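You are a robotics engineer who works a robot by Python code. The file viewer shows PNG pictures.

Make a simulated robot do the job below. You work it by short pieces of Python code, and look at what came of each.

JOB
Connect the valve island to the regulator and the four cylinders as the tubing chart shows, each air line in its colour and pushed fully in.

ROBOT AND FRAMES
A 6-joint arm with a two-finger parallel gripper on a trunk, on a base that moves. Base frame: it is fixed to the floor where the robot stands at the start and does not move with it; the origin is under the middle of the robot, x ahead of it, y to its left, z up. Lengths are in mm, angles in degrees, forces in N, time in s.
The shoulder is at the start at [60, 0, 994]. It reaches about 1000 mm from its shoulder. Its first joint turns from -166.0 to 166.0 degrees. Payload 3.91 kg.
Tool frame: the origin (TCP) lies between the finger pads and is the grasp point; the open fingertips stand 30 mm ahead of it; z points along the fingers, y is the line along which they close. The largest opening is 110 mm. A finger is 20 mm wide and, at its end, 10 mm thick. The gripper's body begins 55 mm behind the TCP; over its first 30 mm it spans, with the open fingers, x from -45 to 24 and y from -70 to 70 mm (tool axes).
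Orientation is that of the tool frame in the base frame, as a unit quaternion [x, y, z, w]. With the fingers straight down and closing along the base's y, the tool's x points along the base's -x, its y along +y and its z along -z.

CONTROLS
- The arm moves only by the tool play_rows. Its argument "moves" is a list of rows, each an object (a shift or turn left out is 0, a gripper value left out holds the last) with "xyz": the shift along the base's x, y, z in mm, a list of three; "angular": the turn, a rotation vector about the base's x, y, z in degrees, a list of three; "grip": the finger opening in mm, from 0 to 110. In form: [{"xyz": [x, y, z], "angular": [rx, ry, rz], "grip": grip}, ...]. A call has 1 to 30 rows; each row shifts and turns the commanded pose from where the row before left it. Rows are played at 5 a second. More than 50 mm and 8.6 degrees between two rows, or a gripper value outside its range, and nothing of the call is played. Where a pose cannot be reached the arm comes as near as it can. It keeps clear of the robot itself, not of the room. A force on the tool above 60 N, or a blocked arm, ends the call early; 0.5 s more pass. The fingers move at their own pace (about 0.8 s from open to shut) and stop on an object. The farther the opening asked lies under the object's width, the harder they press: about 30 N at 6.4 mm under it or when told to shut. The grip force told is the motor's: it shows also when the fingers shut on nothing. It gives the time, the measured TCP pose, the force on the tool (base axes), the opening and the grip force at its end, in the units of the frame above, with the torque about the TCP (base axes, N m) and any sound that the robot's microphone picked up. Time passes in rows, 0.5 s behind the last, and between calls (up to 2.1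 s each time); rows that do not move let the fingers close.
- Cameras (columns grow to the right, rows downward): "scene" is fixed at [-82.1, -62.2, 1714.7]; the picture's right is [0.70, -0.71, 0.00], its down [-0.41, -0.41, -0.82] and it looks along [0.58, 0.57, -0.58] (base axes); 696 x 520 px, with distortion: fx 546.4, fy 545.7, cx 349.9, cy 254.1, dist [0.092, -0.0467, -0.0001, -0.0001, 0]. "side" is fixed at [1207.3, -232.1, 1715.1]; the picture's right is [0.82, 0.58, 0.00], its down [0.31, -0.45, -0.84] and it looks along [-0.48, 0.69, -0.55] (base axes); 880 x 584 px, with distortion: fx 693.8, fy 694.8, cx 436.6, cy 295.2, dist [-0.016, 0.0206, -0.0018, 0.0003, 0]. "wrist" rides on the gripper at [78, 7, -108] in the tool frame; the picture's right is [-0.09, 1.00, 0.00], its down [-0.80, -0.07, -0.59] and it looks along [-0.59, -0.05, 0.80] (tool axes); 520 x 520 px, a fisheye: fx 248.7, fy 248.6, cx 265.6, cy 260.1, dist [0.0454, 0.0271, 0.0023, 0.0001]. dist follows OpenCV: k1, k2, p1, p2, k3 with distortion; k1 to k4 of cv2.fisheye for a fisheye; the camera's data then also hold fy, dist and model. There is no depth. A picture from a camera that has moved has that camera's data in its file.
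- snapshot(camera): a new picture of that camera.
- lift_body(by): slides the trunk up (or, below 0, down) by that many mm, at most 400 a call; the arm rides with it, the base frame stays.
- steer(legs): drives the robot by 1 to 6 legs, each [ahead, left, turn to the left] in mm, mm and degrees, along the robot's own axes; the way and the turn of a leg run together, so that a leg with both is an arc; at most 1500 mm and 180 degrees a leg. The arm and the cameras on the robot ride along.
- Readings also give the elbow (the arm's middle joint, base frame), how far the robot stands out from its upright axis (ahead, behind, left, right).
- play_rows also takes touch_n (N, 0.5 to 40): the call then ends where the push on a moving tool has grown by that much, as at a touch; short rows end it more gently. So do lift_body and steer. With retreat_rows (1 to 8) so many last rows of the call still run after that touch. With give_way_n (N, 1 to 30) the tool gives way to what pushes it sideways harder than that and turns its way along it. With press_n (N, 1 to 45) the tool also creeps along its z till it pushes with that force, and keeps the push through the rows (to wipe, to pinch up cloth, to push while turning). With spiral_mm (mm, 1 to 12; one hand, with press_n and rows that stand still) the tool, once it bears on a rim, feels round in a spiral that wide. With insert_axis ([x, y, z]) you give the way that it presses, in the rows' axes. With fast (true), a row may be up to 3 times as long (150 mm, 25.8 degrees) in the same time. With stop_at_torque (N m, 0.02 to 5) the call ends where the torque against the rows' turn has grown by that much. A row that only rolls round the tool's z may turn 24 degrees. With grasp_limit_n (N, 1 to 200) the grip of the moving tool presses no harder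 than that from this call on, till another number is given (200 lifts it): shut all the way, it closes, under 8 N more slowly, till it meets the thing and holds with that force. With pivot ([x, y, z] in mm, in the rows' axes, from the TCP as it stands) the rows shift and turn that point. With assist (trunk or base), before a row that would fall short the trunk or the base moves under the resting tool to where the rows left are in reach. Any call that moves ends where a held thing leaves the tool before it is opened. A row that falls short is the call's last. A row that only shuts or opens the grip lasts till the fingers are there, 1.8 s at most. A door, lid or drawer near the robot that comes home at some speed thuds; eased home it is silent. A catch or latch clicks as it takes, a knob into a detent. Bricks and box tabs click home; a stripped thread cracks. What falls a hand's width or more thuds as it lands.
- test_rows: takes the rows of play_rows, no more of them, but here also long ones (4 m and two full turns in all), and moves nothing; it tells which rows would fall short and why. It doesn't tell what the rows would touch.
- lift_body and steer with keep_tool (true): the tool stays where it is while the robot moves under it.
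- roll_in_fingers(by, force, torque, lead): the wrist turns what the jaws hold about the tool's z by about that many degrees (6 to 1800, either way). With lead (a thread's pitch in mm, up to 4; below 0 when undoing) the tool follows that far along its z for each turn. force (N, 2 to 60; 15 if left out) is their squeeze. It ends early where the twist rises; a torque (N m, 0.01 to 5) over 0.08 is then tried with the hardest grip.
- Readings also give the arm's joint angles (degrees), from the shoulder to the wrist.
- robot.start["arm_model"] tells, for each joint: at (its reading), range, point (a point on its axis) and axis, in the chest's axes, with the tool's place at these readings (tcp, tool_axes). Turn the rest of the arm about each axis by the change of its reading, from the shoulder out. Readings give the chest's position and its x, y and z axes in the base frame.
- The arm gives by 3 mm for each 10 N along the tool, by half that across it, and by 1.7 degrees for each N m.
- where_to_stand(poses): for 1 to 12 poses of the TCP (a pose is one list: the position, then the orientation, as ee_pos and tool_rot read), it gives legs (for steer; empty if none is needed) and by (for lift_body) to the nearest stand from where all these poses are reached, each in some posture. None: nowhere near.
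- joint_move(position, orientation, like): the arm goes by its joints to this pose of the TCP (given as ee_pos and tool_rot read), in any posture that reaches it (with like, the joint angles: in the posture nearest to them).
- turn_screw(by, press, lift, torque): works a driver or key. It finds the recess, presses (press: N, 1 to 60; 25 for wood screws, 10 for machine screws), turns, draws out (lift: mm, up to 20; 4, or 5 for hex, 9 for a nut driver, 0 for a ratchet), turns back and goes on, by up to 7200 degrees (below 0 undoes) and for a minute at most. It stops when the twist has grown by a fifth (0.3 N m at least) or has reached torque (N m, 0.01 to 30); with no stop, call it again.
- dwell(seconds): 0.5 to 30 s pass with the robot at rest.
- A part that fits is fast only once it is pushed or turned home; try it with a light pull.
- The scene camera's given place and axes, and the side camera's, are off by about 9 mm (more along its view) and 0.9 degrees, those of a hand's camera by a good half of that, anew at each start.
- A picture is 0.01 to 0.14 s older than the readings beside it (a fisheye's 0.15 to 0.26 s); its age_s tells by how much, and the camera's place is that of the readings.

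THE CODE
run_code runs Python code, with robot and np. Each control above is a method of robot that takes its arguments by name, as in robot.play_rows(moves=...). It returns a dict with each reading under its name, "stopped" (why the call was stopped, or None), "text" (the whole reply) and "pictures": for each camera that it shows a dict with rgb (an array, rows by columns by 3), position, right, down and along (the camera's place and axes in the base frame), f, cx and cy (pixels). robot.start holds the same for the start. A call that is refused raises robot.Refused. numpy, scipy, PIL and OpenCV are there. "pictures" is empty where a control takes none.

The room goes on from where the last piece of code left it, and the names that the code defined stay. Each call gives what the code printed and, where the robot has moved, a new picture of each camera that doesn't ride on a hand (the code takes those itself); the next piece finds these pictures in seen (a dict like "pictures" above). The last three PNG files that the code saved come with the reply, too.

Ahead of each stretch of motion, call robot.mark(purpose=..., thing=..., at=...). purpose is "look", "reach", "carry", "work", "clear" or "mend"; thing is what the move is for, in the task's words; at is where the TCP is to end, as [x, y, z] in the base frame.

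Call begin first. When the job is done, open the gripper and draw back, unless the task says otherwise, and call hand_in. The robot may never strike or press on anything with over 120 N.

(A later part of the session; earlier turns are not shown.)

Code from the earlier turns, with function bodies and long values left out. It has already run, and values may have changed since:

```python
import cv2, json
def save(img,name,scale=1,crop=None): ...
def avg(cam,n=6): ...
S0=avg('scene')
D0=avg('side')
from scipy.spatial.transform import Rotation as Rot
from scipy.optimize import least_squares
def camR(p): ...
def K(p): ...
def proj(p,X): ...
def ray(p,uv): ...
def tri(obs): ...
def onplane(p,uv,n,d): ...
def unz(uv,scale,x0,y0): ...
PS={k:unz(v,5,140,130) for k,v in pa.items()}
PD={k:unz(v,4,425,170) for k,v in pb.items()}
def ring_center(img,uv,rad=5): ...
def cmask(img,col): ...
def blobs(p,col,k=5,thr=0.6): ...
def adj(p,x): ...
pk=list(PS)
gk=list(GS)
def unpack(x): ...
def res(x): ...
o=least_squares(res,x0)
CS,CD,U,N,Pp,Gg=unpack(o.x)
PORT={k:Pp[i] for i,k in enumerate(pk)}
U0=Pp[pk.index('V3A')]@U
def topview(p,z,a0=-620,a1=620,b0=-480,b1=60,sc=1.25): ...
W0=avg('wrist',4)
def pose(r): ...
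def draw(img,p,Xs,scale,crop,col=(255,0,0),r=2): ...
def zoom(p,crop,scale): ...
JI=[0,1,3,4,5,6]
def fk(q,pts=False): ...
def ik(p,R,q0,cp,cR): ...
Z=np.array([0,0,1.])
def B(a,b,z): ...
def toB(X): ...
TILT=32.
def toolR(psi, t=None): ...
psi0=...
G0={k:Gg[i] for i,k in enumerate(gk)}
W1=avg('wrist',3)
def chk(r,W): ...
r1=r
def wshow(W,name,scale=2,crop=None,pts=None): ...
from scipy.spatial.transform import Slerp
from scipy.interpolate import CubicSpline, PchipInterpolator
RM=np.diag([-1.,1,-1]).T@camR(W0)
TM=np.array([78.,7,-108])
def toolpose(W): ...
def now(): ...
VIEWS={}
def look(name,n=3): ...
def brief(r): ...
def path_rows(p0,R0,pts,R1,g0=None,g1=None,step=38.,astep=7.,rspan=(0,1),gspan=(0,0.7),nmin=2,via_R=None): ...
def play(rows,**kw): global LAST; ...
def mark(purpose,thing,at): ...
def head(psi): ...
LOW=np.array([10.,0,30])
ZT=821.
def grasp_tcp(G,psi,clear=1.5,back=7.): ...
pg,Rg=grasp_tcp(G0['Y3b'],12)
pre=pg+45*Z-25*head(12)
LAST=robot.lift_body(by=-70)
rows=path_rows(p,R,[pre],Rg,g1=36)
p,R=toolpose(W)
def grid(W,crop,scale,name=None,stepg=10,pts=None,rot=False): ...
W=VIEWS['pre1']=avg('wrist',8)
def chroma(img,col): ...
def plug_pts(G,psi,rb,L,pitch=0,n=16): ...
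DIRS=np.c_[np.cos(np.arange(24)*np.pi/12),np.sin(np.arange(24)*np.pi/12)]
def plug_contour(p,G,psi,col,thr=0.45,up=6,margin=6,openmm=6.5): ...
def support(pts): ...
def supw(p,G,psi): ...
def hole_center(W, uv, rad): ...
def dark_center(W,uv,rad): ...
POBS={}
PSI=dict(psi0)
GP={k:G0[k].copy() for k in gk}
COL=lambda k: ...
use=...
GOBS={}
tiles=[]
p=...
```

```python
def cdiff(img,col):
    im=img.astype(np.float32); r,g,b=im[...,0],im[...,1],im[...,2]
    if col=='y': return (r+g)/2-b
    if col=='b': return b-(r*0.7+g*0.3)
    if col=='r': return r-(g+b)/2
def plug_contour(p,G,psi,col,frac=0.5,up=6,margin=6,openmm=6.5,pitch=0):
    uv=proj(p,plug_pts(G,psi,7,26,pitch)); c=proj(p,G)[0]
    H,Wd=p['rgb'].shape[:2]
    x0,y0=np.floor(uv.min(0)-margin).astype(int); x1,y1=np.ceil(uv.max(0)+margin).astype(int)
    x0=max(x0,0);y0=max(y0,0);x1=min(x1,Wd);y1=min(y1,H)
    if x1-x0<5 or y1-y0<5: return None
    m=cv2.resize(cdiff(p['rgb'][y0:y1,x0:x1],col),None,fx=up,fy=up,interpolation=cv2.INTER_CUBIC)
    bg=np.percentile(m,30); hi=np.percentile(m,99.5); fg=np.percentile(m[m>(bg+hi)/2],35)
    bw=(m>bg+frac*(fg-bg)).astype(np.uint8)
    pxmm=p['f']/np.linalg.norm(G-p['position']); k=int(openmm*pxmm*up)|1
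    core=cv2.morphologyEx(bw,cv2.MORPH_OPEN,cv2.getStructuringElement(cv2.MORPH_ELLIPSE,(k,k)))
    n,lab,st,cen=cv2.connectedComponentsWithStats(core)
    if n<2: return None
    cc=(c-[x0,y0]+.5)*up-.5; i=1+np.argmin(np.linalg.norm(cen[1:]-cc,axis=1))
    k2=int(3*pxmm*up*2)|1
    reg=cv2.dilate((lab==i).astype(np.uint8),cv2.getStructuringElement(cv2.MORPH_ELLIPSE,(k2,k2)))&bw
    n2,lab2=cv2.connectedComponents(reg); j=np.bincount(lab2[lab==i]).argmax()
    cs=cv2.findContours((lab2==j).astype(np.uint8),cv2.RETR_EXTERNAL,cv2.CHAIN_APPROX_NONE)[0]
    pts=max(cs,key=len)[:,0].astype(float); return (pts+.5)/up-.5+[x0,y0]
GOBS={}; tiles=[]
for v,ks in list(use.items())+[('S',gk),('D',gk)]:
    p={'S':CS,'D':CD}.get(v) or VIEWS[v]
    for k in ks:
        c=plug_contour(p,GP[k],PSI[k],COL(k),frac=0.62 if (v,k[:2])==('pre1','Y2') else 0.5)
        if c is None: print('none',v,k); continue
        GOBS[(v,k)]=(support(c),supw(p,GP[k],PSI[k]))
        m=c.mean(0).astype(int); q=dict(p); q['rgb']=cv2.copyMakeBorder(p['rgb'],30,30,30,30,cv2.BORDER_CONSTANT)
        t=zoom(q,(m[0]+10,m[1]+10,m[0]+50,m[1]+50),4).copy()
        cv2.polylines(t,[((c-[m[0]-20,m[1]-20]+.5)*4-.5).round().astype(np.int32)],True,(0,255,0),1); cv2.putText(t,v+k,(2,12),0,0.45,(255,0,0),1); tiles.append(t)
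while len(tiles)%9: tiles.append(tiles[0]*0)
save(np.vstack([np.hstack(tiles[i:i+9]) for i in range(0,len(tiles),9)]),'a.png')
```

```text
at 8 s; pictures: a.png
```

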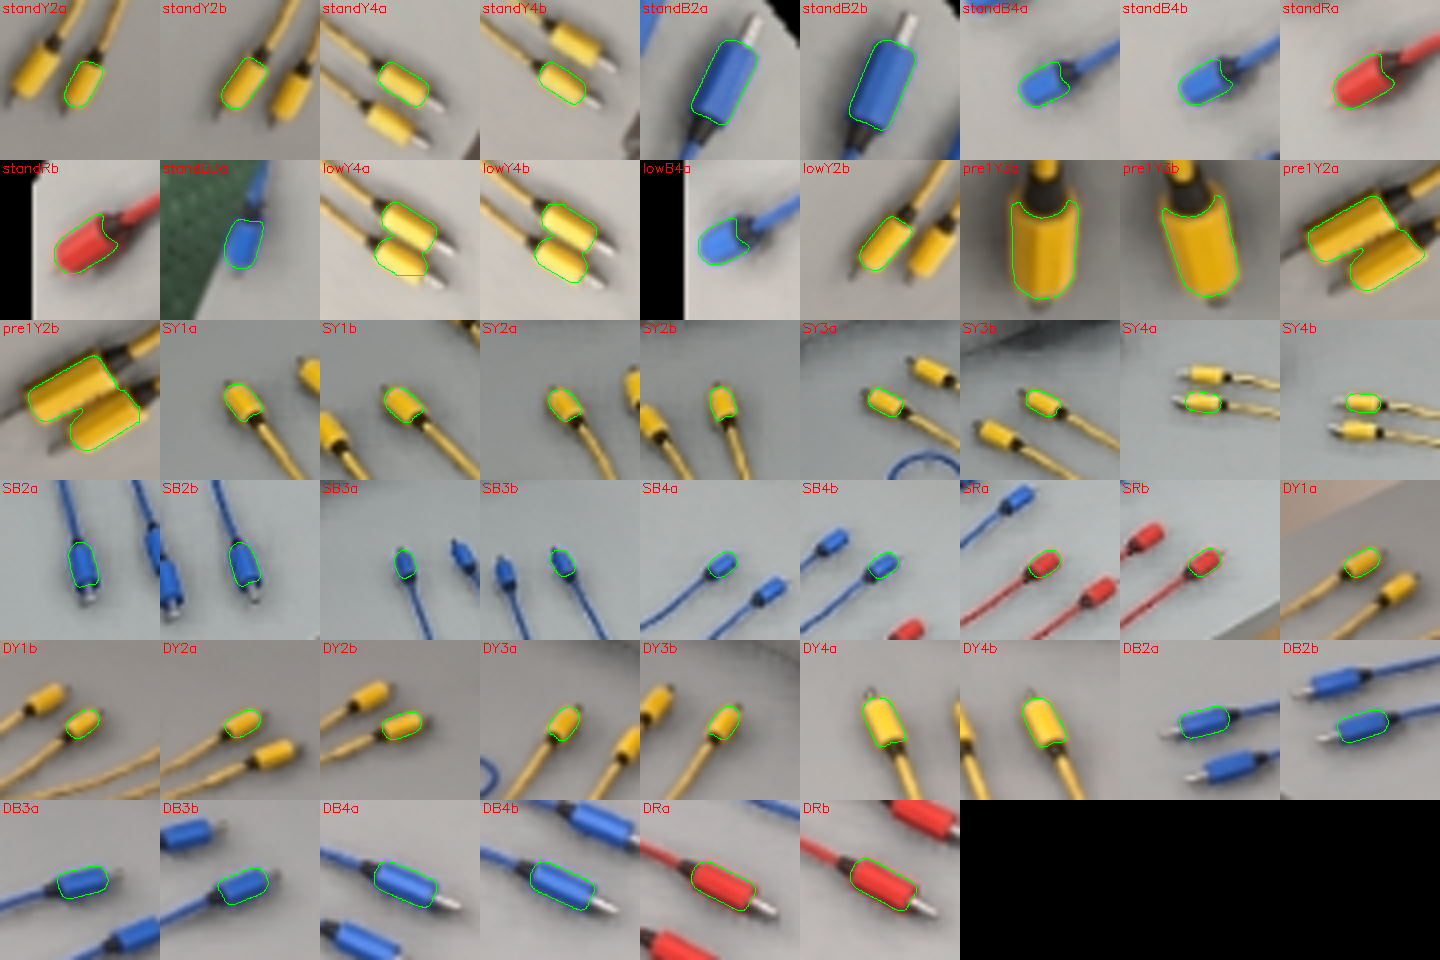

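```python
for kk in [('low','Y4a'),('low','Y4b'),('pre1','Y2a'),('pre1','Y2b')]: GOBS.pop(kk,None)
FOBS=[(109.9,(10,-1),(175.7,222.6),.4),(109.9,(-10,-1),(183.7,247.3),.5),(109.9,(10,1),(357.6,208.3),.4),(109.9,(-10,1),(354.6,235.8),.5),
      (36.3,(10,-1),(233.2,216.5),.4),(36.3,(10,1),(297.6,211.2),.4),(36.3,(-10,-1),(238.2,242.5),1.5),(36.3,(-10,1),(297.3,238),1.5)]
def toolcam(he):
    q=dict(W0); R=Rot.from_rotvec(np.radians(he[3:6])).as_matrix()@RM
    q['position']=TM+he[:3]; q['right'],q['down'],q['along']=R.T
    if len(he)>6: q['f']=W0['f']*(1+he[6]/100); q['fy']=W0['fy']*(1+he[6]/100)
    return q
def wcam(W,he,dv=None):
    p,R=toolpose(W)
    if dv is not None: p=p+dv[:3]; R=Rot.from_rotvec(np.radians(dv[3:])).as_matrix()@R
    t=toolcam(he); q=dict(W); q['position']=p+R@t['position']; q['right'],q['down'],q['along']=(R@camR(t)).T; q['f']=t['f']; q['fy']=t['fy']; return q
PA={k:np.array([PORT[k]@U-U0,PORT[k][2]]) for k in pk}
def solveBA(verbose=True,sp=0.4,sr=0.04):
    vs=sorted({v for v,k in list(GOBS)+list(POBS) if v not in 'SD'}); gs=sorted({k for v,k in GOBS})
    lay={}; x0=[]
    def add(n,v): lay[n]=slice(len(x0),len(x0)+len(v)); x0.extend(v)
    add('S',o.x[:6]); add('D',o.x[6:12]); add('he',np.zeros(6)); add('pl',[0,0]); add('z',[828]); add('dim',[6.8,25]); add('bias',[0,0,0]); add('fg',[0,0,0])
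    for v in vs: add('v'+v,np.zeros(6))
    for k in pk: add('p'+k,PA[k])
    for k in gs: add('g'+k,[GP[k][0],GP[k][1],PSI[k]])
    def ports(x):
        yaw,d=x[lay['pl']]; return {k:B(x[lay['p'+k]][0],d+np.radians(yaw)*x[lay['p'+k]][0],x[lay['p'+k]][1]) for k in pk}
    def f(x,det=False):
        g=lambda n:x[lay[n]]; cams={'S':adj(S0,g('S')),'D':adj(D0,g('D'))}
        for v in vs: cams[v]=wcam(VIEWS[v],g('he'),g('v'+v))
        P=ports(x); Pa=np.array([P[k] for k in pk]); R={}
        R['S']=(proj(cams['S'],Pa)-[PS[k] for k in pk]).ravel()/0.12; R['D']=(proj(cams['D'],Pa)-[PD[k] for k in pk]).ravel()/0.12
        for (v,k),uv in POBS.items(): R['p'+v+k]=(proj(cams[v],P[k])[0]-uv)/0.25
        for (v,k),(h,w) in GOBS.items():
            gg=g('g'+k); bi=g('bias')[{'S':0,'D':1}.get(v,2)]
            R['g'+v+k]=(support(proj(cams[v],plug_pts(np.r_[gg[:2],g('z')],gg[2],*g('dim'))))+bi-h)*w/0.7
        tc=toolcam(g('he')); fg=g('fg')
        R['f']=np.concatenate([(proj(tc,[np.sign(xx)*(10+fg[0]),sy*(w/2+fg[1]),30+fg[2]])[0]-uv)/sg for w,(xx,sy),uv,sg in FOBS])
        R['pri']=np.r_[g('S')[:3]/7,g('S')[3:]/.6,g('D')[:3]/7,g('D')[3:]/.6,g('he')[:3]/5,g('he')[3:]/.4,fg/[.5,.5,.5],g('bias')/.4]
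        for v in vs: R['v'+v]=g('v'+v)/np.array([sp]*3+[sr]*3)
        z={k:P[k][2] for k in pk}; a={k:g('p'+k)[0] for k in pk}
        R['lev']=np.r_[[z[k]-z['CLAMP IN'] for k in('CLAMP OUT','GATE IN','GATE OUT')],[z[k]-z['LIFT IN'] for k in('LIFT OUT','PUSHER IN','PUSHER OUT')],[z['V%dA'%i]-z['V1A'] for i in(2,3,4)],[z['V%dB'%i]-z['V1B'] for i in(2,3,4)],[a['V%dA'%i]-a['V%dB'%i] for i in(1,2,3,4)],[a['CLAMP '+e]-a['LIFT '+e] for e in('IN','OUT')],[a['GATE '+e]-a['PUSHER '+e] for e in('IN','OUT')]]/0.1
        return R if det else np.concatenate(list(R.values()))
    sol=least_squares(f,np.array(x0,float),loss='soft_l1',f_scale=2,max_nfev=25); x=sol.x
    cov=np.linalg.inv(sol.jac.T@sol.jac); sd=np.sqrt(np.diag(cov))
    if verbose:
        print('cost',sol.cost,len(sol.fun))
        for n in lay:
            if n[0] not in 'pg' or n=='pl': print(n,x[lay[n]],'+-',sd[lay[n]])
        R=f(x,True); print({k:round(float(np.sqrt((v**2).mean())),1) for k,v in R.items() if np.sqrt((v**2).mean())>1}); print(R['f'])
    return {n:x[lay[n]] for n in lay},ports(x)
import time; t0=time.time(); SOL,PN=solveBA(); print(time.time()-t0)
for k in pk: print(k,toB(PN[k]))
for n in SOL:
    if n[0]=='g': print(n,toB(np.r_[SOL[n][:2],SOL['z']]),SOL[n][2].round(1))
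```

```text
cost 87.02378545651999 1292
S [ 0.26  7.55 -2.21 -0.62 -0.03  0.23] +- [2.8  2.76 2.4  0.08 0.05 0.11]
D [-0.16 -2.15  0.3   0.74 -0.2  -0.15] +- [2.31 3.   2.37 0.06 0.04 0.1 ]
he [-4.19 -0.95  5.21  0.12 -0.16 -0.12] +- [0.39 0.21 0.74 0.05 0.08 0.09]
pl [-0.12  2.95] +- [0.11 0.94]
z [827.79] +- [0.93]
dim [ 5.68 21.28] +- [0.17 0.41]
bias [0.13 0.18 0.2 ] +- [0.08 0.1  0.13]
fg [-0.42  0.92 -0.02] +- [0.15 0.21 0.48]
vlow [ 0.09 -1.44  0.1  -0.02 -0.02 -0.02] +- [0.37 0.59 0.31 0.04 0.04 0.04]
vpre1 [ 0.16  0.08 -0.11  0.    0.01  0.  ] +- [0.37 0.38 0.36 0.04 0.04 0.04]
vstand [-0.25  0.91  0.01  0.01  0.01  0.03] +- [0.36 0.52 0.33 0.04 0.04 0.04]
{'S': 1.0, 'vlow': 1.5, 'vstand': 1.0}
[ 0.21 -0.76 -0.11  0.82  0.07  0.22 -0.27 -0.65  0.22 -0.31 -0.28  0.59 -0.16  0.51  0.5   0.63]
90.13483023643494
CLAMP IN [-323.55    3.62 1023.73]
CLAMP OUT [-195.08    3.35 1023.76]
LIFT IN [-323.59    3.62  913.47]
LIFT OUT [-195.11    3.35  913.43]
REG [  28.08    2.9  1046.8 ]
GATE OUT [ 167.13    2.61 1023.74]
GATE IN [ 295.58    2.35 1023.73]
PUSHER OUT [167.1    2.61 913.49]
PUSHER IN [295.6    2.35 913.5 ]
P [ 90.04   2.77 902.44]
V1A [-80.12   3.12 922.62]
V2A [-38.06   3.03 922.63]
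V3A [  3.93   2.94 922.65]
V4A [ 46.05   2.86 922.6 ]
V1B [-80.13   3.12 880.58]
V2B [-38.07   3.03 880.59]
V3B [  3.95   2.94 880.57]
V4B [ 46.05   2.86 880.6 ]
gB2a [-316.44 -360.29  827.79] 158.6
gB2b [-278.47 -375.37  827.79] 161.3
gB3a [134.35 -88.09 827.79] -29.4
gB3b [ 175.26 -103.2   827.79] -18.9
gB4a [ 318.1  -237.87  827.79] -80.9
gB4b [ 322.85 -279.57  827.79] -83.0
gRa [ 279.91 -342.34  827.79] -82.6
gRb [ 287.61 -384.09  827.79] -83.6
gY1a [-542.01  -96.1   827.79] 4.1
gY1b [-502.49 -101.99  827.79] 10.2
gY2a [-448.67  -42.51  827.79] 1.6
gY2b [-409.29  -54.16  827.79] -12.1
gY3a [-184.1   -49.68  827.79] 15.5
gY3b [-143.51  -38.48  827.79] 16.0
gY4a [366.02 -66.48 827.79] 42.0
gY4b [397.19 -38.39 827.79] 41.2
at 8 s; pictures: none, as the robot has not moved
```

```python
HE=SOL['he'].copy(); PORT=dict(PN); CS=adj(S0,SOL['S']); CD=adj(D0,SOL['D']); ZG=float(SOL['z'][0]); ZT=ZG-6; RB,LB=5.8,21.6
for n in SOL:
    if n[0]=='g': GP[n[1:]]=np.r_[SOL[n][:2],ZG]; PSI[n[1:]]=float(SOL[n][2])
def fit_plug(p,G,psi,col,frac=0.5,z=None,name=None):
    c=plug_contour(p,G,psi,col,frac=frac); h=support(c); w=supw(p,G,psi); z=ZG if z is None else z
    f=lambda x:(support(proj(p,plug_pts(np.r_[x[:2],z],x[2],RB+x[3],LB)))+0.1-h)*w
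    so=least_squares(lambda x:np.r_[f(x),x[3]*1.0],[G[0],G[1],psi,0],loss='soft_l1',f_scale=0.5,diff_step=1e-5); x=so.x
    G2=np.r_[x[:2],z]
    if name:
        m=c.mean(0).astype(int); crop=(max(m[0]-70,0),max(m[1]-55,0),m[0]+70,m[1]+55); im=zoom(p,crop,7).copy()
        hull=cv2.convexHull(proj(p,plug_pts(G2,x[2],RB,LB)).astype(np.float32))[:,0]
        cv2.polylines(im,[((hull-crop[:2]+.5)*7-.5).round().astype(np.int32)],True,(0,255,0),1); save(np.ascontiguousarray(im[::-1,::-1]),name)
    return G2,float(x[2]),float(np.sqrt((f(x)**2).mean())),float(x[3])
G,psi,e,dr=fit_plug(wcam(W,HE),GP['Y3b'],PSI['Y3b'],'y'); print(toB(G),psi,e,dr)
pg,Rg=grasp_tcp(G,psi,clear=5,back=7.5)
p,R=now(); mark('reach','yellow air line, first end',pg-4*Z)
play(path_rows(p,R,[pg+14*Z-2*head(psi),pg],Rg,g1=30,step=20,rspan=(0,0.7)))
p,R=now(); print(toB(p)-toB(pg),np.degrees(Rot.from_matrix(R@Rg.T).as_rotvec()))
play([{'xyz':[0,0,-1.3]}]*5,touch_n=1.5)
W=look('g1'); p,R=toolpose(W); print('low corner',toB(p+R@LOW),ZT)
print(fit_plug(wcam(W,HE),G,psi,'y',name='a.png'),toB(G))
```

```text
[-143.61  -38.53  827.79] 15.946414450658725 0.18485132885204847 -0.03757267424060159
t 9.5 stopped None F(a,b,z) [0.01 0.71 0.5 ] T [0.02, 0.02, -0.02] grip 30.3 0.1 q [-17.  45.  76.  -2.  27.   4.]
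    joints allow a turn about the tool's z of : [170.0, -170.0]
[ 1.71 -3.03  1.35] [-0.15 -0.17 -0.28]
t 10.9 stopped None F(a,b,z) [-0.71  0.01 -0.5 ] T [0.02, 0.0, 0.02] grip 30.3 0.3 q [-17.  46.  76.  -2.  26.   4.]
    joints allow a turn about the tool's z of : [170.0, -170.0]
low corner [-140.49  -47.28  821.39] 821.7938299256562
(array([587.98, 901.48, 827.79]), 15.96421703997197, 0.3707318611457363, -0.32524772964635107) [-143.61  -38.53  827.79]
at 11 s; pictures: scene, side, a.png
```

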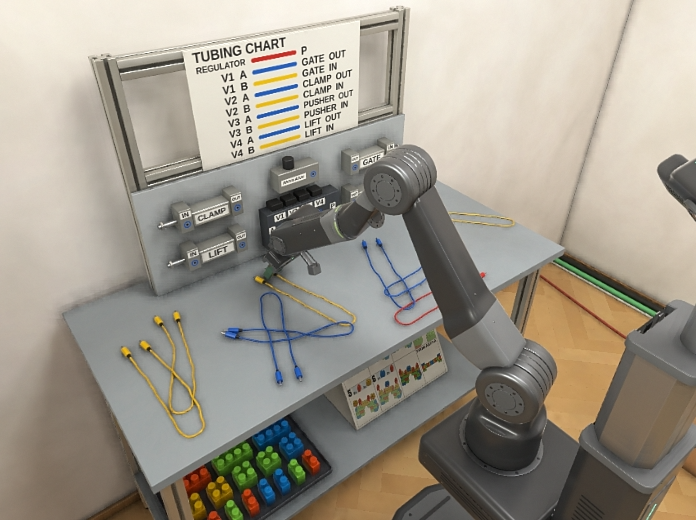

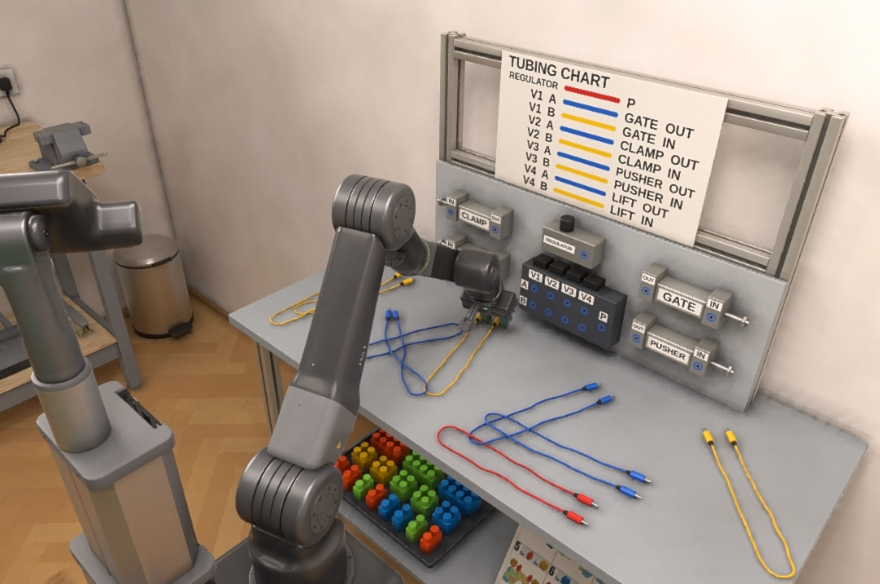

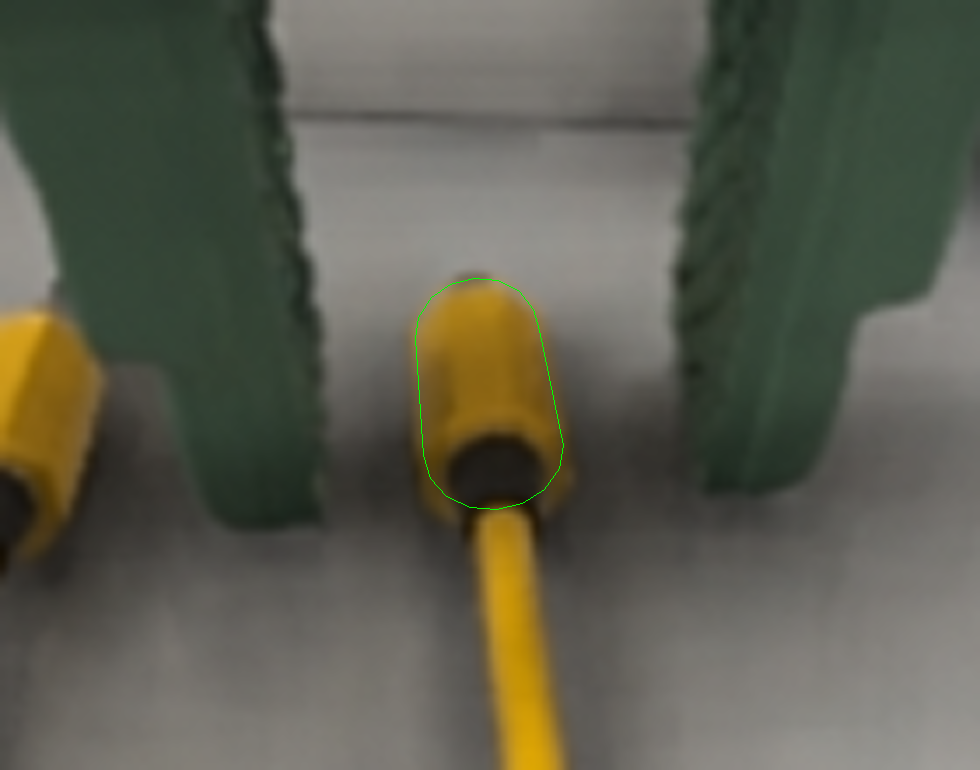

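```python
W=VIEWS['g1']=avg('wrist',8); W['grip']=30.3
grid(W,(235,180,305,260),14,'a.png',rot=True,stepg=5)
im=W['rgb'][180:260,235:305]
def gs(m,lo,hi): return np.repeat(np.clip((m-lo)/(hi-lo)*255,0,255).astype(np.uint8)[...,None],3,2)
t=np.hstack([gs(chroma(im,'y'),0,1),gs(cdiff(im,'y'),0,150),gs(im.astype(float).mean(2),0,160)])
save(np.ascontiguousarray(t[::-1,::-1]),'b.png',7)
```

```text
at 11 s; pictures: a.png, b.png
```

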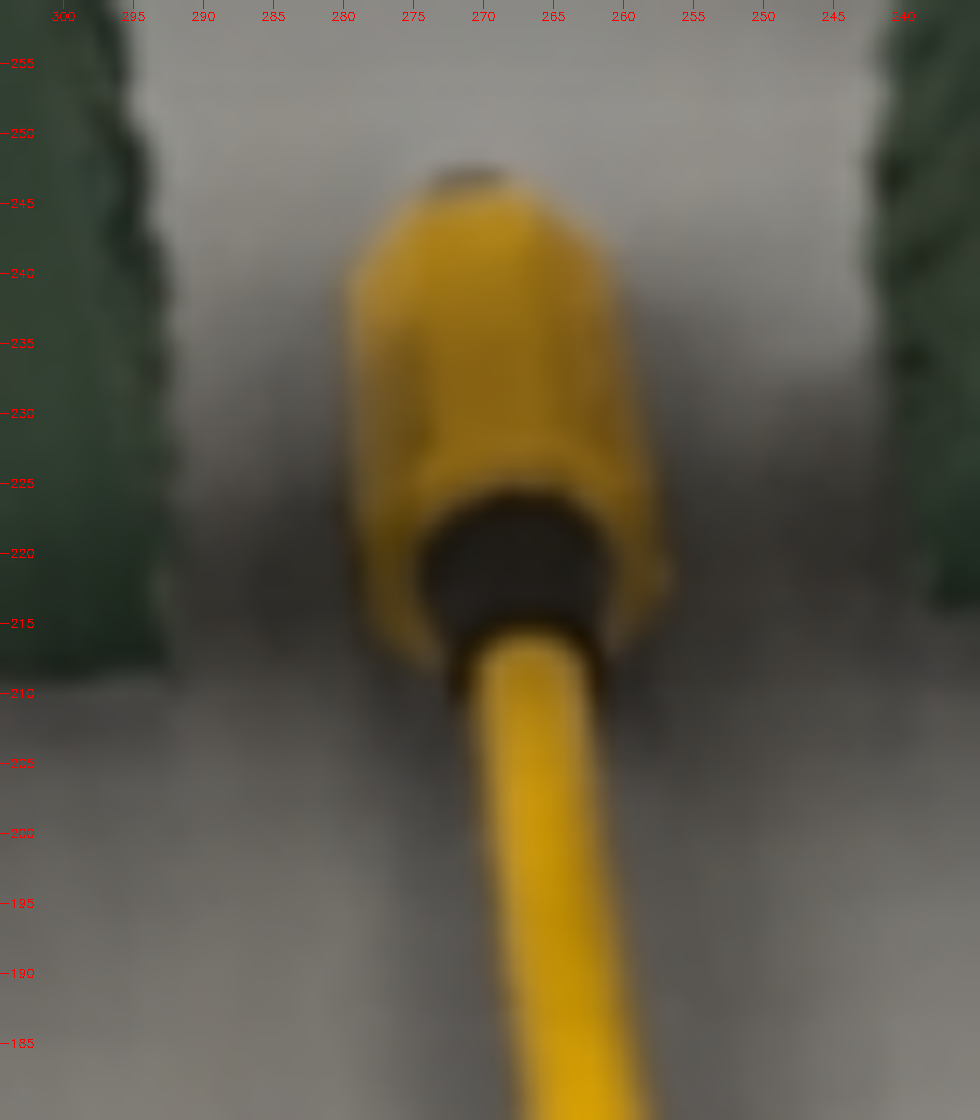

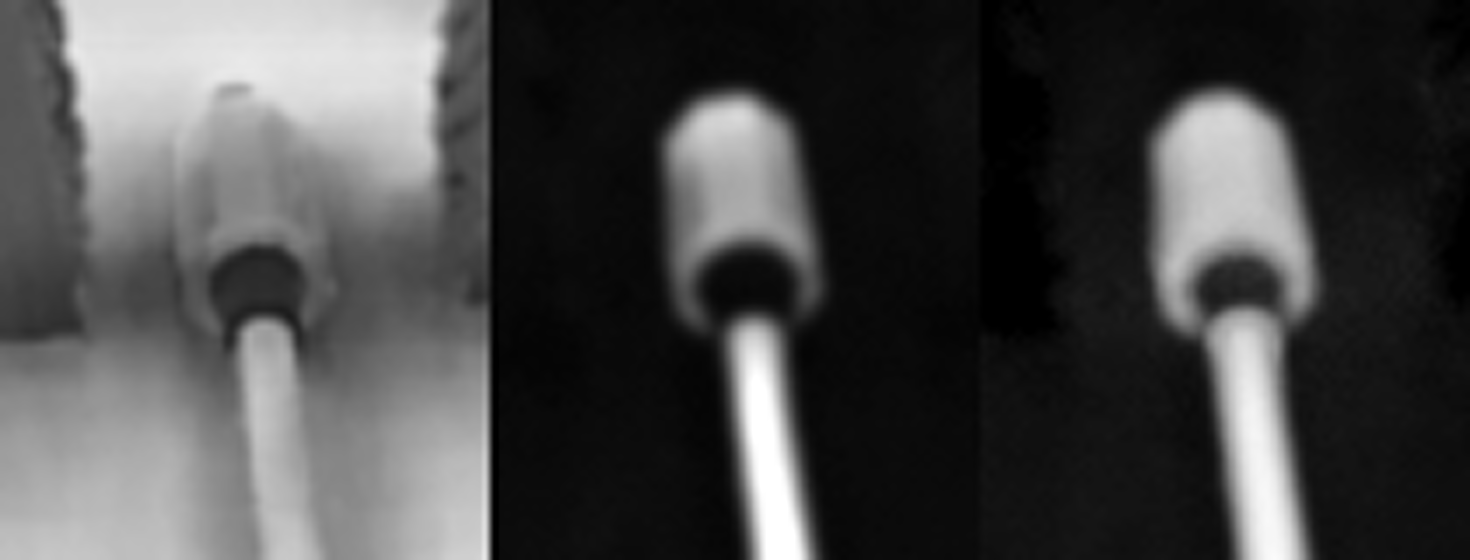

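```python
DIM=dict(rb=5.9,L=22.,r1=3.8,r2=2.9,lb=7.,rt=2.0,sig=0.9)
TT=np.arange(20)*2*np.pi/20
def frus(G,f,s0,s1,r0,r1):
    l=np.cross([0.01,0.02,1.],f); l/=np.linalg.norm(l); v=np.cross(f,l); c=np.outer(np.cos(TT),l)+np.outer(np.sin(TT),v)
    return np.r_[G+f*s0+c*r0,G+f*s1+c*r1]
def render(p,G,f,roi,D,ss=6):
    x0,y0,x1,y1=roi; im=np.zeros(((y1-y0)*ss,(x1-x0)*ss,3),np.uint8); h=D['L']/2
    parts=[(frus(G,f,h,h+11,2.7,2.7),(0,0,0)),(frus(G,f,-h,h,D['rb'],D['rb']),(255,0,0)),(frus(G,f,-h,-h-D['lb'],D['r1'],D['r2']),(0,0,0)),(frus(G,f,-h-D['lb'],-h-D['lb']-12,D['rt'],D['rt']),(0,255,0))]
    if (p['position']-G)@f>0: parts=parts[::-1]
    for X,c in parts:
        uv=(proj(p,X)-[x0,y0]+.5)*ss-.5
        cv2.fillConvexPoly(im,np.round(cv2.convexHull(uv.astype(np.float32))[:,0]*16).astype(np.int32),c,cv2.LINE_AA,4)
    im=cv2.resize(im.astype(np.float32)/255,(x1-x0,y1-y0),interpolation=cv2.INTER_AREA)
    return cv2.GaussianBlur(im,(0,0),D['sig'])
class Patch:
    def __init__(s_,p,G,f,col,D=None,margin=3):
        D=D or DIM; s_.p=p; h=D['L']/2
        X=np.r_[frus(G,f,-h,h,D['rb'],D['rb']),frus(G,f,-h-D['lb']-2.5,-h,3,3)]; uv=proj(p,X)
        H,Wd=p['rgb'].shape[:2]; lo=np.maximum(np.floor(uv.min(0)-margin-3),0).astype(int); hi=np.minimum(np.ceil(uv.max(0)+margin+4),[Wd,H]).astype(int)
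        s_.roi=(lo[0],lo[1],hi[0],hi[1]); sub=p['rgb'][lo[1]:hi[1],lo[0]:hi[0]]; s_.obs=cdiff(sub,col)
        m=np.zeros(s_.obs.shape,np.uint8); cv2.fillConvexPoly(m,np.round(cv2.convexHull((uv-lo).astype(np.float32))[:,0]).astype(np.int32),1)
        s_.m=cv2.dilate(m,cv2.getStructuringElement(cv2.MORPH_ELLIPSE,(2*margin+1,2*margin+1)))>0
        yy,xx=np.nonzero(s_.m); s_.x=(xx-xx.mean())/xx.std(); s_.y=(yy-yy.mean())/yy.std(); s_.o=s_.obs[s_.m]; s_.sc=np.percentile(s_.o,90)-np.percentile(s_.o,10)
    def res(s_,G,f,D=None):
        im=render(s_.p,G,f,s_.roi,D or DIM); b=im[...,0][s_.m]; t=im[...,1][s_.m]; x,y=s_.x,s_.y
        A=np.c_[np.ones_like(b),b,t,b*x,b*y,b*y*y,b*x*x,b*x*y]; lam=np.diag([0,0,0.01,1,1,4,4,4])*len(b)*0.003
        c=np.linalg.solve(A.T@A+lam,A.T@s_.o); s_.fit=A@c; return (s_.fit-s_.o)/s_.sc
def fdir(psi,pitch=0): return head(psi)*np.cos(np.radians(pitch))+Z*np.sin(np.radians(pitch))
def lsq(f,x0,steps,it=12):
    x=np.array(x0,float); steps=np.array(steps,float); r=f(x); lam=1e-3
    for i in range(it):
        J=np.array([(f(x+np.eye(len(x))[j]*steps[j])-f(x-np.eye(len(x))[j]*steps[j]))/(2*steps[j]) for j in range(len(x))]).T
        H=J.T@J; ok=False
        for k in range(6):
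            d=-np.linalg.solve(H+lam*np.diag(np.diag(H)),J.T@r); r2=f(x+d)
            if r2@r2<r@r: x=x+d; r=r2; lam/=3; ok=True; break
            lam*=8
        if not ok or np.all(np.abs(d)<steps*0.1): break
    return x,r,np.sqrt(np.diag(np.linalg.inv(H)))*r.std()*2
items=[('pre1','Y3a'),('pre1','Y3b'),('g1','Y3b'),('stand','B2a'),('stand','B2b'),('D','Ra'),('D','Rb')]
pts=[]; x0=[]
for v,k in items:
    p=CD if v=='D' else wcam(VIEWS[v],HE); G=GP[k].copy()
    if v=='g1': G=B(-144.8,-38.2,ZG)
    pts.append(Patch(p,G,head(PSI[k]),COL(k))); x0+=[G[0],G[1],PSI[k]]
dk=list(DIM)
def f(x):
    D=dict(zip(dk,x[-7:]))
    return np.concatenate([pt.res(np.r_[x[3*i:3*i+2],ZG],head(x[3*i+2]),D) for i,pt in enumerate(pts)])
t0=time.time(); x,rr,sd=lsq(f,x0+[DIM[k] for k in dk],[.2,.2,.7]*len(items)+[.15,.3,.15,.15,.3,.1,.05],8); print(time.time()-t0,rr.std())
print(dict(zip(dk,x[-7:].round(2))),sd[-7:])
for i,it in enumerate(items): print(it,toB(np.r_[x[3*i:3*i+2],ZG]),x[3*i+2].round(1))
DIM=dict(zip(dk,x[-7:])); f(x); tl=[]
for pt in pts:
    a=np.zeros((70,50));b=a.copy(); h_,w_=pt.obs.shape; a[:h_,:w_]=pt.obs*pt.m; t=np.zeros(pt.obs.shape); t[pt.m]=pt.fit; b[:h_,:w_]=t
    tl.append(np.vstack([a,b,(a-b)*2+80]))
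save(gs(np.hstack(tl),0,170),'a.png',4)
```

```text
5.717102527618408 0.030859048095151175
{'rb': np.float64(5.95), 'L': np.float64(23.69), 'r1': np.float64(4.43), 'r2': np.float64(4.31), 'lb': np.float64(7.58), 'rt': np.float64(1.71), 'sig': np.float64(1.4)} [0.02 0.07 0.03 0.07 0.07 0.02 0.01]
('pre1', 'Y3a') [-183.46  -51.28  827.79] 15.2
('pre1', 'Y3b') [-143.1   -40.18  827.79] 15.4
('g1', 'Y3b') [-143.97  -40.53  827.79] 15.6
('stand', 'B2a') [-315.56 -360.07  827.79] 158.2
('stand', 'B2b') [-277.75 -375.2   827.79] 160.3
('D', 'Ra') [ 280.21 -343.28  827.79] -84.4
('D', 'Rb') [ 287.98 -384.86  827.79] -84.2
at 11 s; pictures: a.png
```

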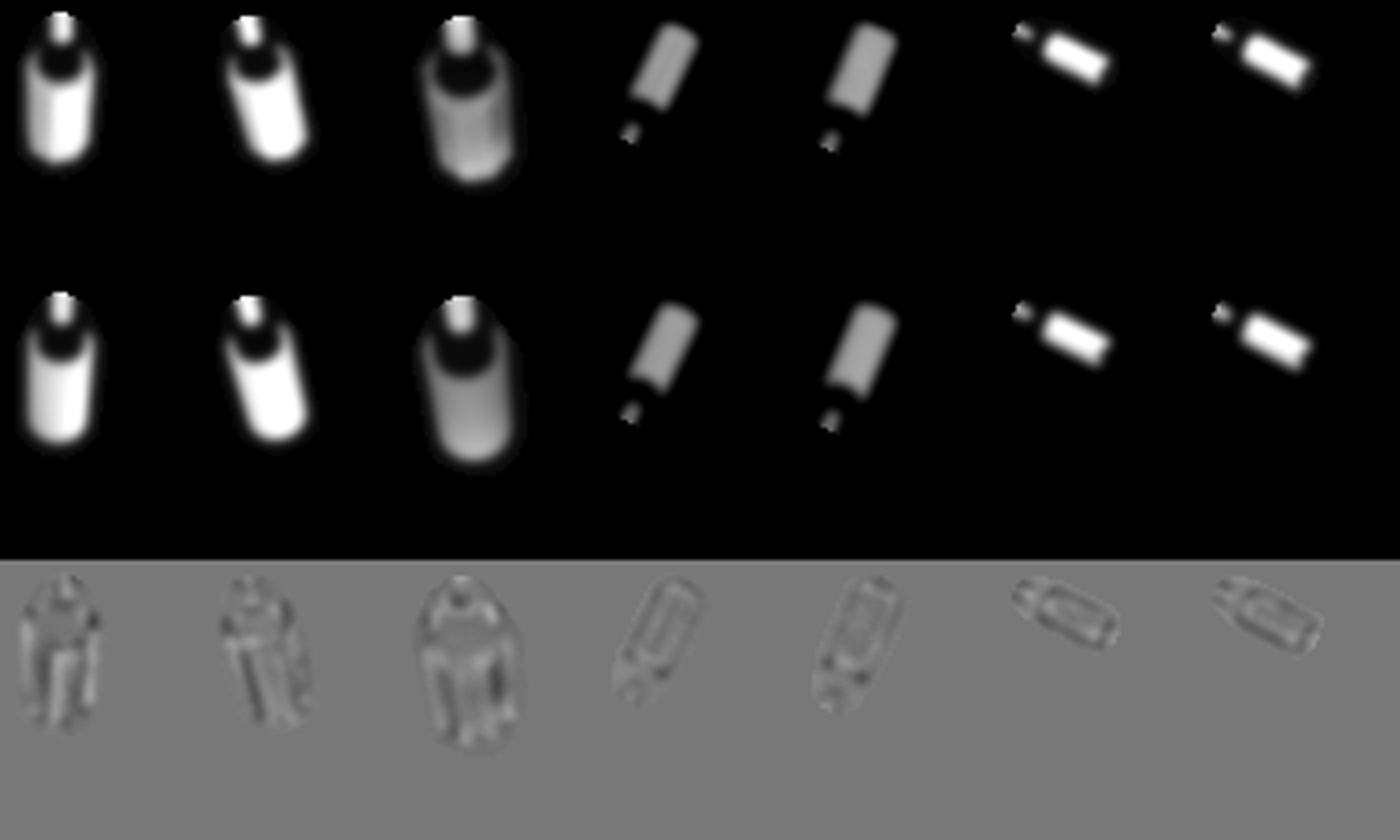

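```python
def rowv(v,grip=None,ang=None):
    r={'xyz':[float(t) for t in v]}
    if grip is not None: r['grip']=float(grip)
    if ang is not None: r['angular']=[float(t) for t in ang]
    return r
f_=head(15.6); l_=np.cross(Z,f_)
play([rowv(0.75*l_+0.4*f_-0.7*Z)]*2+[rowv(-1.0*Z)]*3,touch_n=1.5)
p,R=now(); print('low corner',toB(p+R@LOW))
```

```text
t 11.9 stopped stopped in row 2: the force on the tool changed by as much as was asked; the commanded pose now lies on the row's line, as far along as the tool got F(a,b,z) [ 0.57  0.28 -0.6 ] T [0.0, 0.0, 0.02] grip 30.3 0.1 q [-17.  46.  76.  -2.  26.   3.]
    joints allow a turn about the tool's z of : [170.0, -170.0]
    stopped in row 2 : the force on the tool changed by as much as was asked; the commanded pose now lies on the row's line, as far along as the tool got
low corner [-140.52  -47.18  821.39]
at 12 s; pictures: scene, side
```

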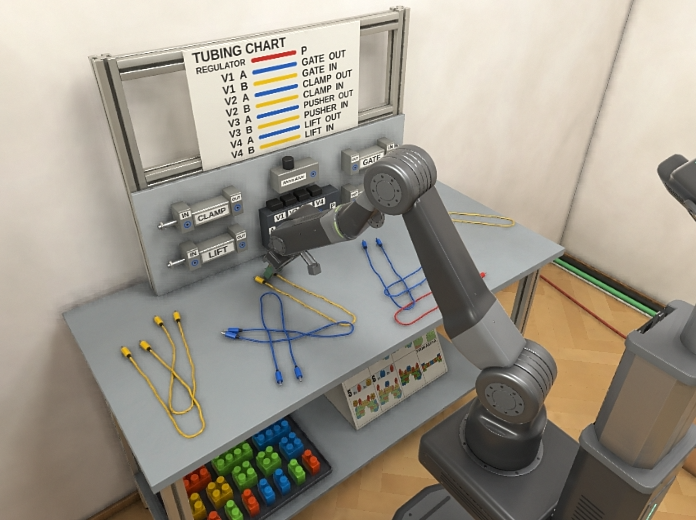

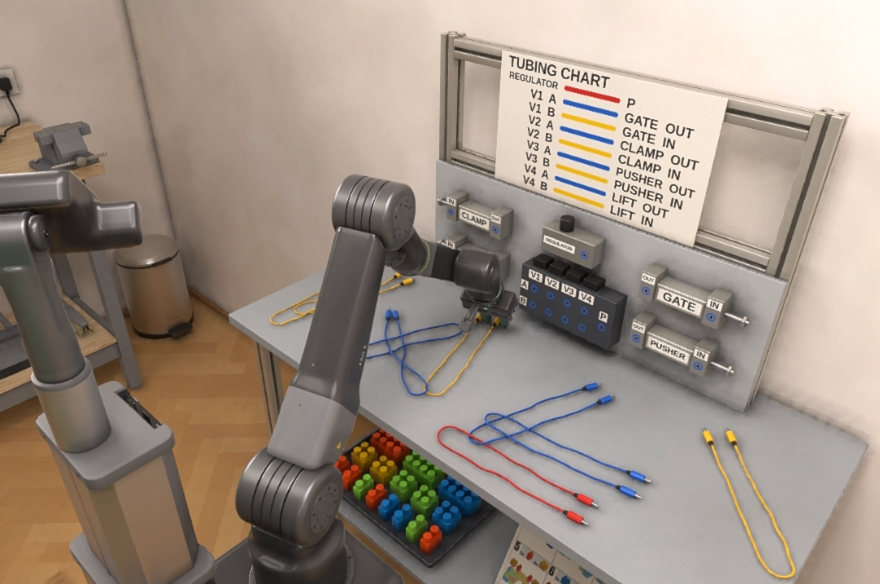

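```python
play([rowv(0.75*l_+0.4*f_-0.5*Z)]*2+[rowv(-0.8*Z)]*3,touch_n=3)
W=look('g1b',6); p,R=toolpose(W); print('low corner',toB(p+R@LOW), LAST['ee_pos'],p)
def fit_table(p,G,psi,col,z=None):
    z=ZG if z is None else z; x=np.array([G[0],G[1],psi])
    for k in range(2):
        pt=Patch(p,np.r_[x[:2],z],head(x[2]),col,margin=5 if k==0 else 3)
        x,rr,sd=lsq(lambda x:pt.res(np.r_[x[:2],z],head(x[2])),x,[.25,.25,.8])
    return np.r_[x[:2],z],float(x[2]),float(rr.std())
G,psi,e=fit_table(wcam(W,HE),B(-144,-40.5,ZG),15.6,'y'); print(toB(G),psi,e)
```

```text
t 12.9 stopped stopped in row 3: the force on the tool changed by as much as was asked; the commanded pose now lies on the row's line, as far along as the tool got F(a,b,z) [0.19 0.13 0.5 ] T [0.04, 0.0, -0.02] grip 30.3 0.0 q [-17.  46.  76.  -2.  26.   4.]
    joints allow a turn about the tool's z of : [170.0, -170.0]
    stopped in row 3 : the force on the tool changed by as much as was asked; the commanded pose now lies on the row's line, as far along as the tool got
low corner [-140.75  -46.    821.13] [591.0, 884.4, 852.3] [591.82 885.15 851.9 ]
[-143.02  -39.5   827.79] 15.638353026040994 0.053189125292900145
at 13 s; pictures: scene, side
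```

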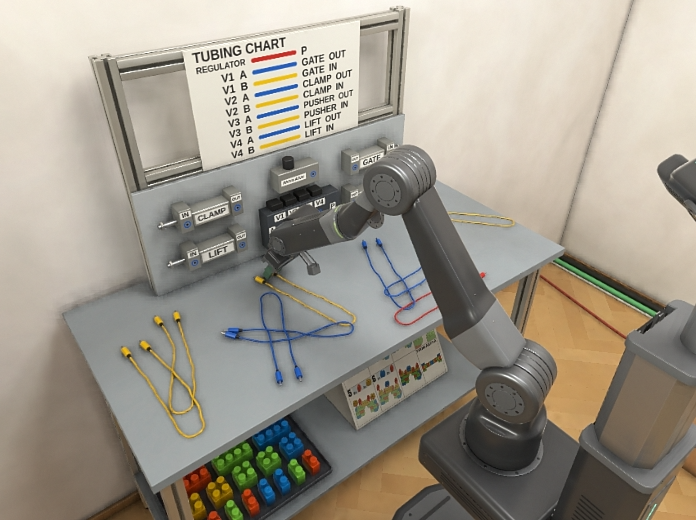

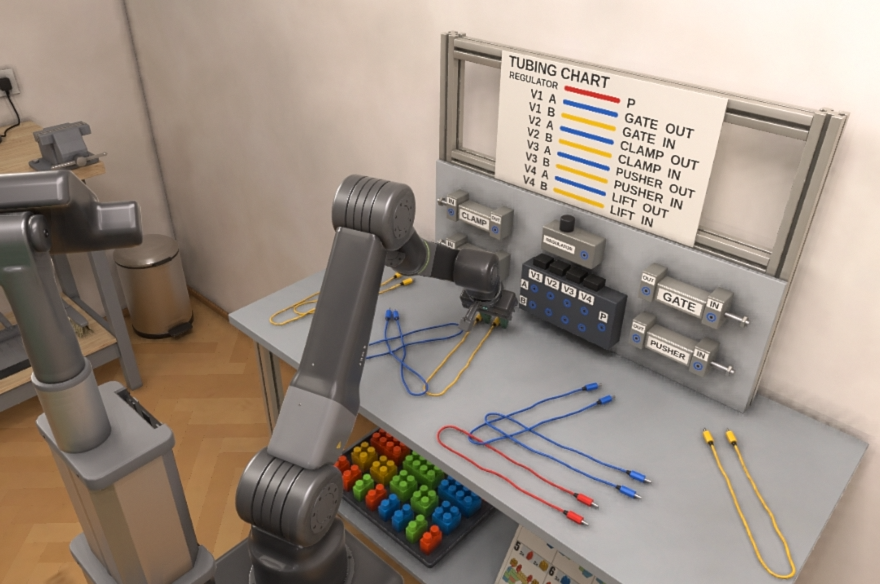

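```python
play([rowv([0,0,0],grip=0)])
W=look('h1',8)
TC=toolcam(HE)
ct,st=np.cos(np.radians(TILT)),np.sin(np.radians(TILT))
FT=np.array([-ct,0,st]); UT=np.array([-st,0,-ct]); LT=np.array([0,1.,0])   # forward, up, left in the tool frame
print(toolR(0).T@N,toolR(0).T@Z,toolR(0).T@(-U))
def hand_pose(x):
    s_,l,h,yaw,pit=x; y,pp=np.radians([yaw,pit])
    return LOW+s_*FT+l*LT+h*UT,np.cos(pp)*(np.cos(y)*FT+np.sin(y)*LT)+np.sin(pp)*UT
def fit_hand(W,col,x0=(7,0,6,0,0),hprior=(6,0.5),name=None):
    tc=dict(TC); tc['rgb']=W['rgb']; x=np.array(x0,float)
    for k in range(2):
        pt=Patch(tc,*hand_pose(x),col,margin=4 if k==0 else 2)
        x,rr,sd=lsq(lambda x:np.r_[pt.res(*hand_pose(x)),(x[2]-hprior[0])/hprior[1]*0.15],x,[.3,.2,.2,.6,.6])
    if name:
        G,f=hand_pose(x); crop=(225,175,315,295); im=zoom(tc,crop,9).copy(); h=DIM['L']/2
        for X in (frus(G,f,-h,h,6,6),frus(G,f,h,h+11,2.7,2.7),frus(G,f,-h,-h-7.6,4.2,3)):
            cv2.polylines(im,[((cv2.convexHull(proj(tc,X).astype(np.float32))[:,0]-crop[:2]+.5)*9-.5).round().astype(np.int32)],True,(0,255,0),1)
        save(np.ascontiguousarray(im[::-1,::-1]),name)
    return x,sd,float(rr.std())
print('open',fit_hand(VIEWS['g1b'],'y'),fit_hand(VIEWS['g1b'],'y',hprior=(6,50)))
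print('shut',fit_hand(W,'y',name='a.png'),fit_hand(W,'y',hprior=(6,50)))
```

```text
t 13.7 stopped None F(a,b,z) [-0.34  0.26  0.  ] T [0.01, 0.03, 0.01] grip 11.6 30.6 q [-18.  46.  76.  -3.  26.   4.]
    mean force : [-0.2, -0.11, -0.15]
    joints allow a turn about the tool's z of : [170.0, -170.0]
[-0.85 -0.    0.53] [-0.53  0.   -0.85] [-0.  1. -0.]
open (array([ 8.45,  0.34,  5.95, -0.02,  1.07]), array([0.47, 0.04, 0.24, 0.08, 0.19]), 0.05265914085130737) (array([ 8.45,  0.34,  5.94, -0.02,  1.05]), array([0.68, 0.04, 0.35, 0.08, 0.24]), 0.05266621400026874)
shut (array([10.47, -0.24,  5.53,  0.23,  2.76]), array([0.78, 0.05, 0.39, 0.11, 0.34]), 0.0816052547459819) (array([11.49, -0.29,  5.01,  0.25,  3.14]), array([1.05, 0.06, 0.53, 0.11, 0.41]), 0.08148219577086077)
at 14 s; pictures: scene, side, a.png
```

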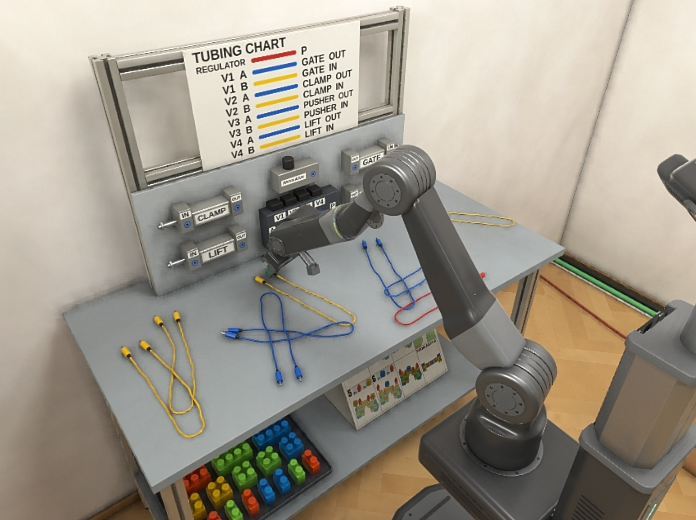

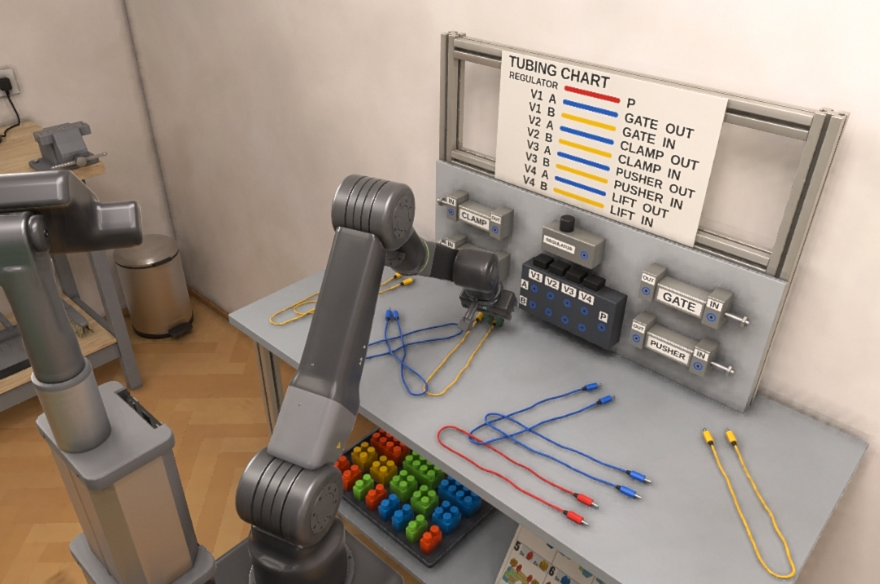

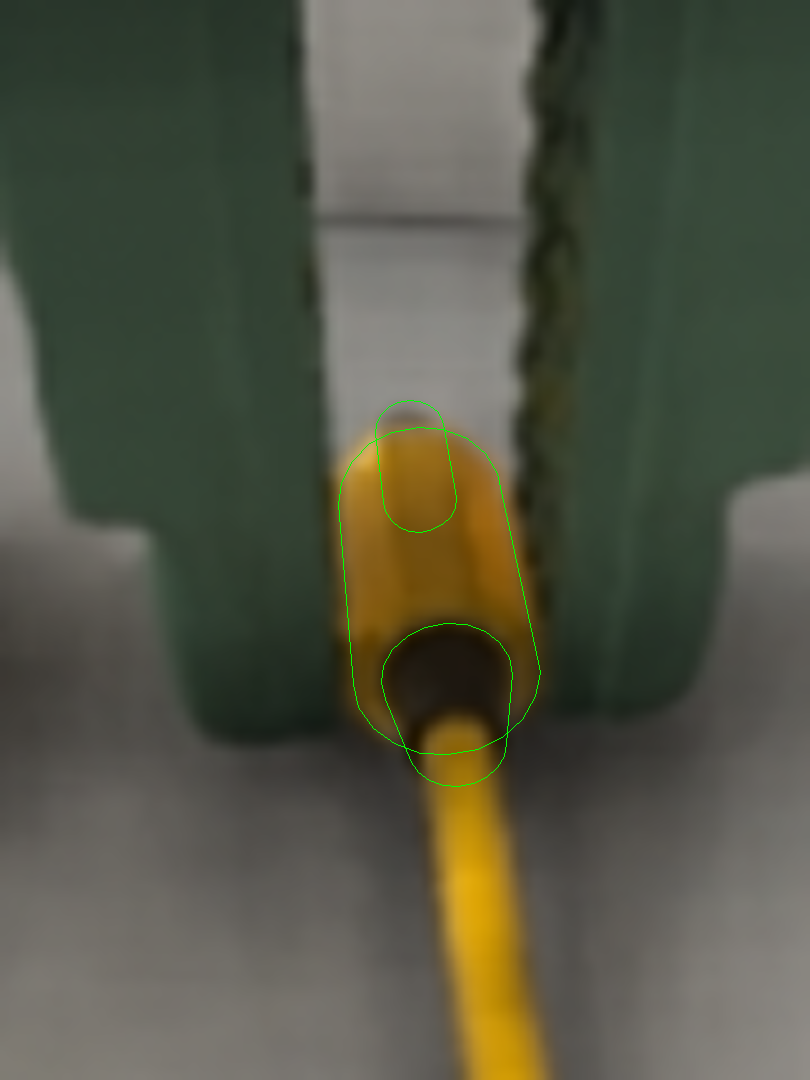

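```python
from scipy.ndimage import map_coordinates
def strip(p,G,f,up,s0=-30,s1=32,w=12,res=0.08,off=0):
    # picture resampled on the plane through the plug's axis that faces the camera
    v=p['position']-G; v-=f*(v@f); v/=np.linalg.norm(v); l=np.cross(v,f)
    ss,ll=np.meshgrid(np.arange(s0,s1,res),np.arange(-w,w,res))
    X=G+ss.ravel()[:,None]*f+ll.ravel()[:,None]*l; uv=proj(p,X).astype(np.float32).reshape(ss.shape+(2,))
    im=cv2.remap(p['rgb'],uv[...,0],uv[...,1],cv2.INTER_CUBIC).copy()
    for t in range(int(s0),int(s1),2):
        x=int((t-s0)/res); cv2.line(im,(x,0),(x,6 if t%10 else 14),(255,0,0),1)
        if t%10==0: cv2.putText(im,str(t),(x-8,26),0,0.4,(255,0,0),1)
    for t in (-6,-3,3,6): cv2.line(im,(im.shape[1]-20,int((t+w)/res)),(im.shape[1],int((t+w)/res)),(255,0,0),1)
    return im
ims=[strip(wcam(VIEWS['stand'],HE),B(-315.56,-360.07,ZG),head(158.2),Z),strip(wcam(VIEWS['stand'],HE),B(-277.75,-375.2,ZG),head(160.3),Z),strip(CD,B(280.21,-343.28,ZG),head(-84.4),Z)]
G,psi,e=fit_table(wcam(VIEWS['pre1'],HE),GP['Y2b'],PSI['Y2b'],'y')
ims.append(strip(wcam(VIEWS['pre1'],HE),G,head(psi),Z))
save(np.vstack([np.hstack(ims[:2]),np.hstack(ims[2:])]),'a.png')
save(np.hstack([grid(VIEWS[v],(245,200,295,260),14,rot=True,stepg=5) for v in('g1b','h1')]),'b.png')
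```

```text
at 14 s; pictures: a.png, b.png
```

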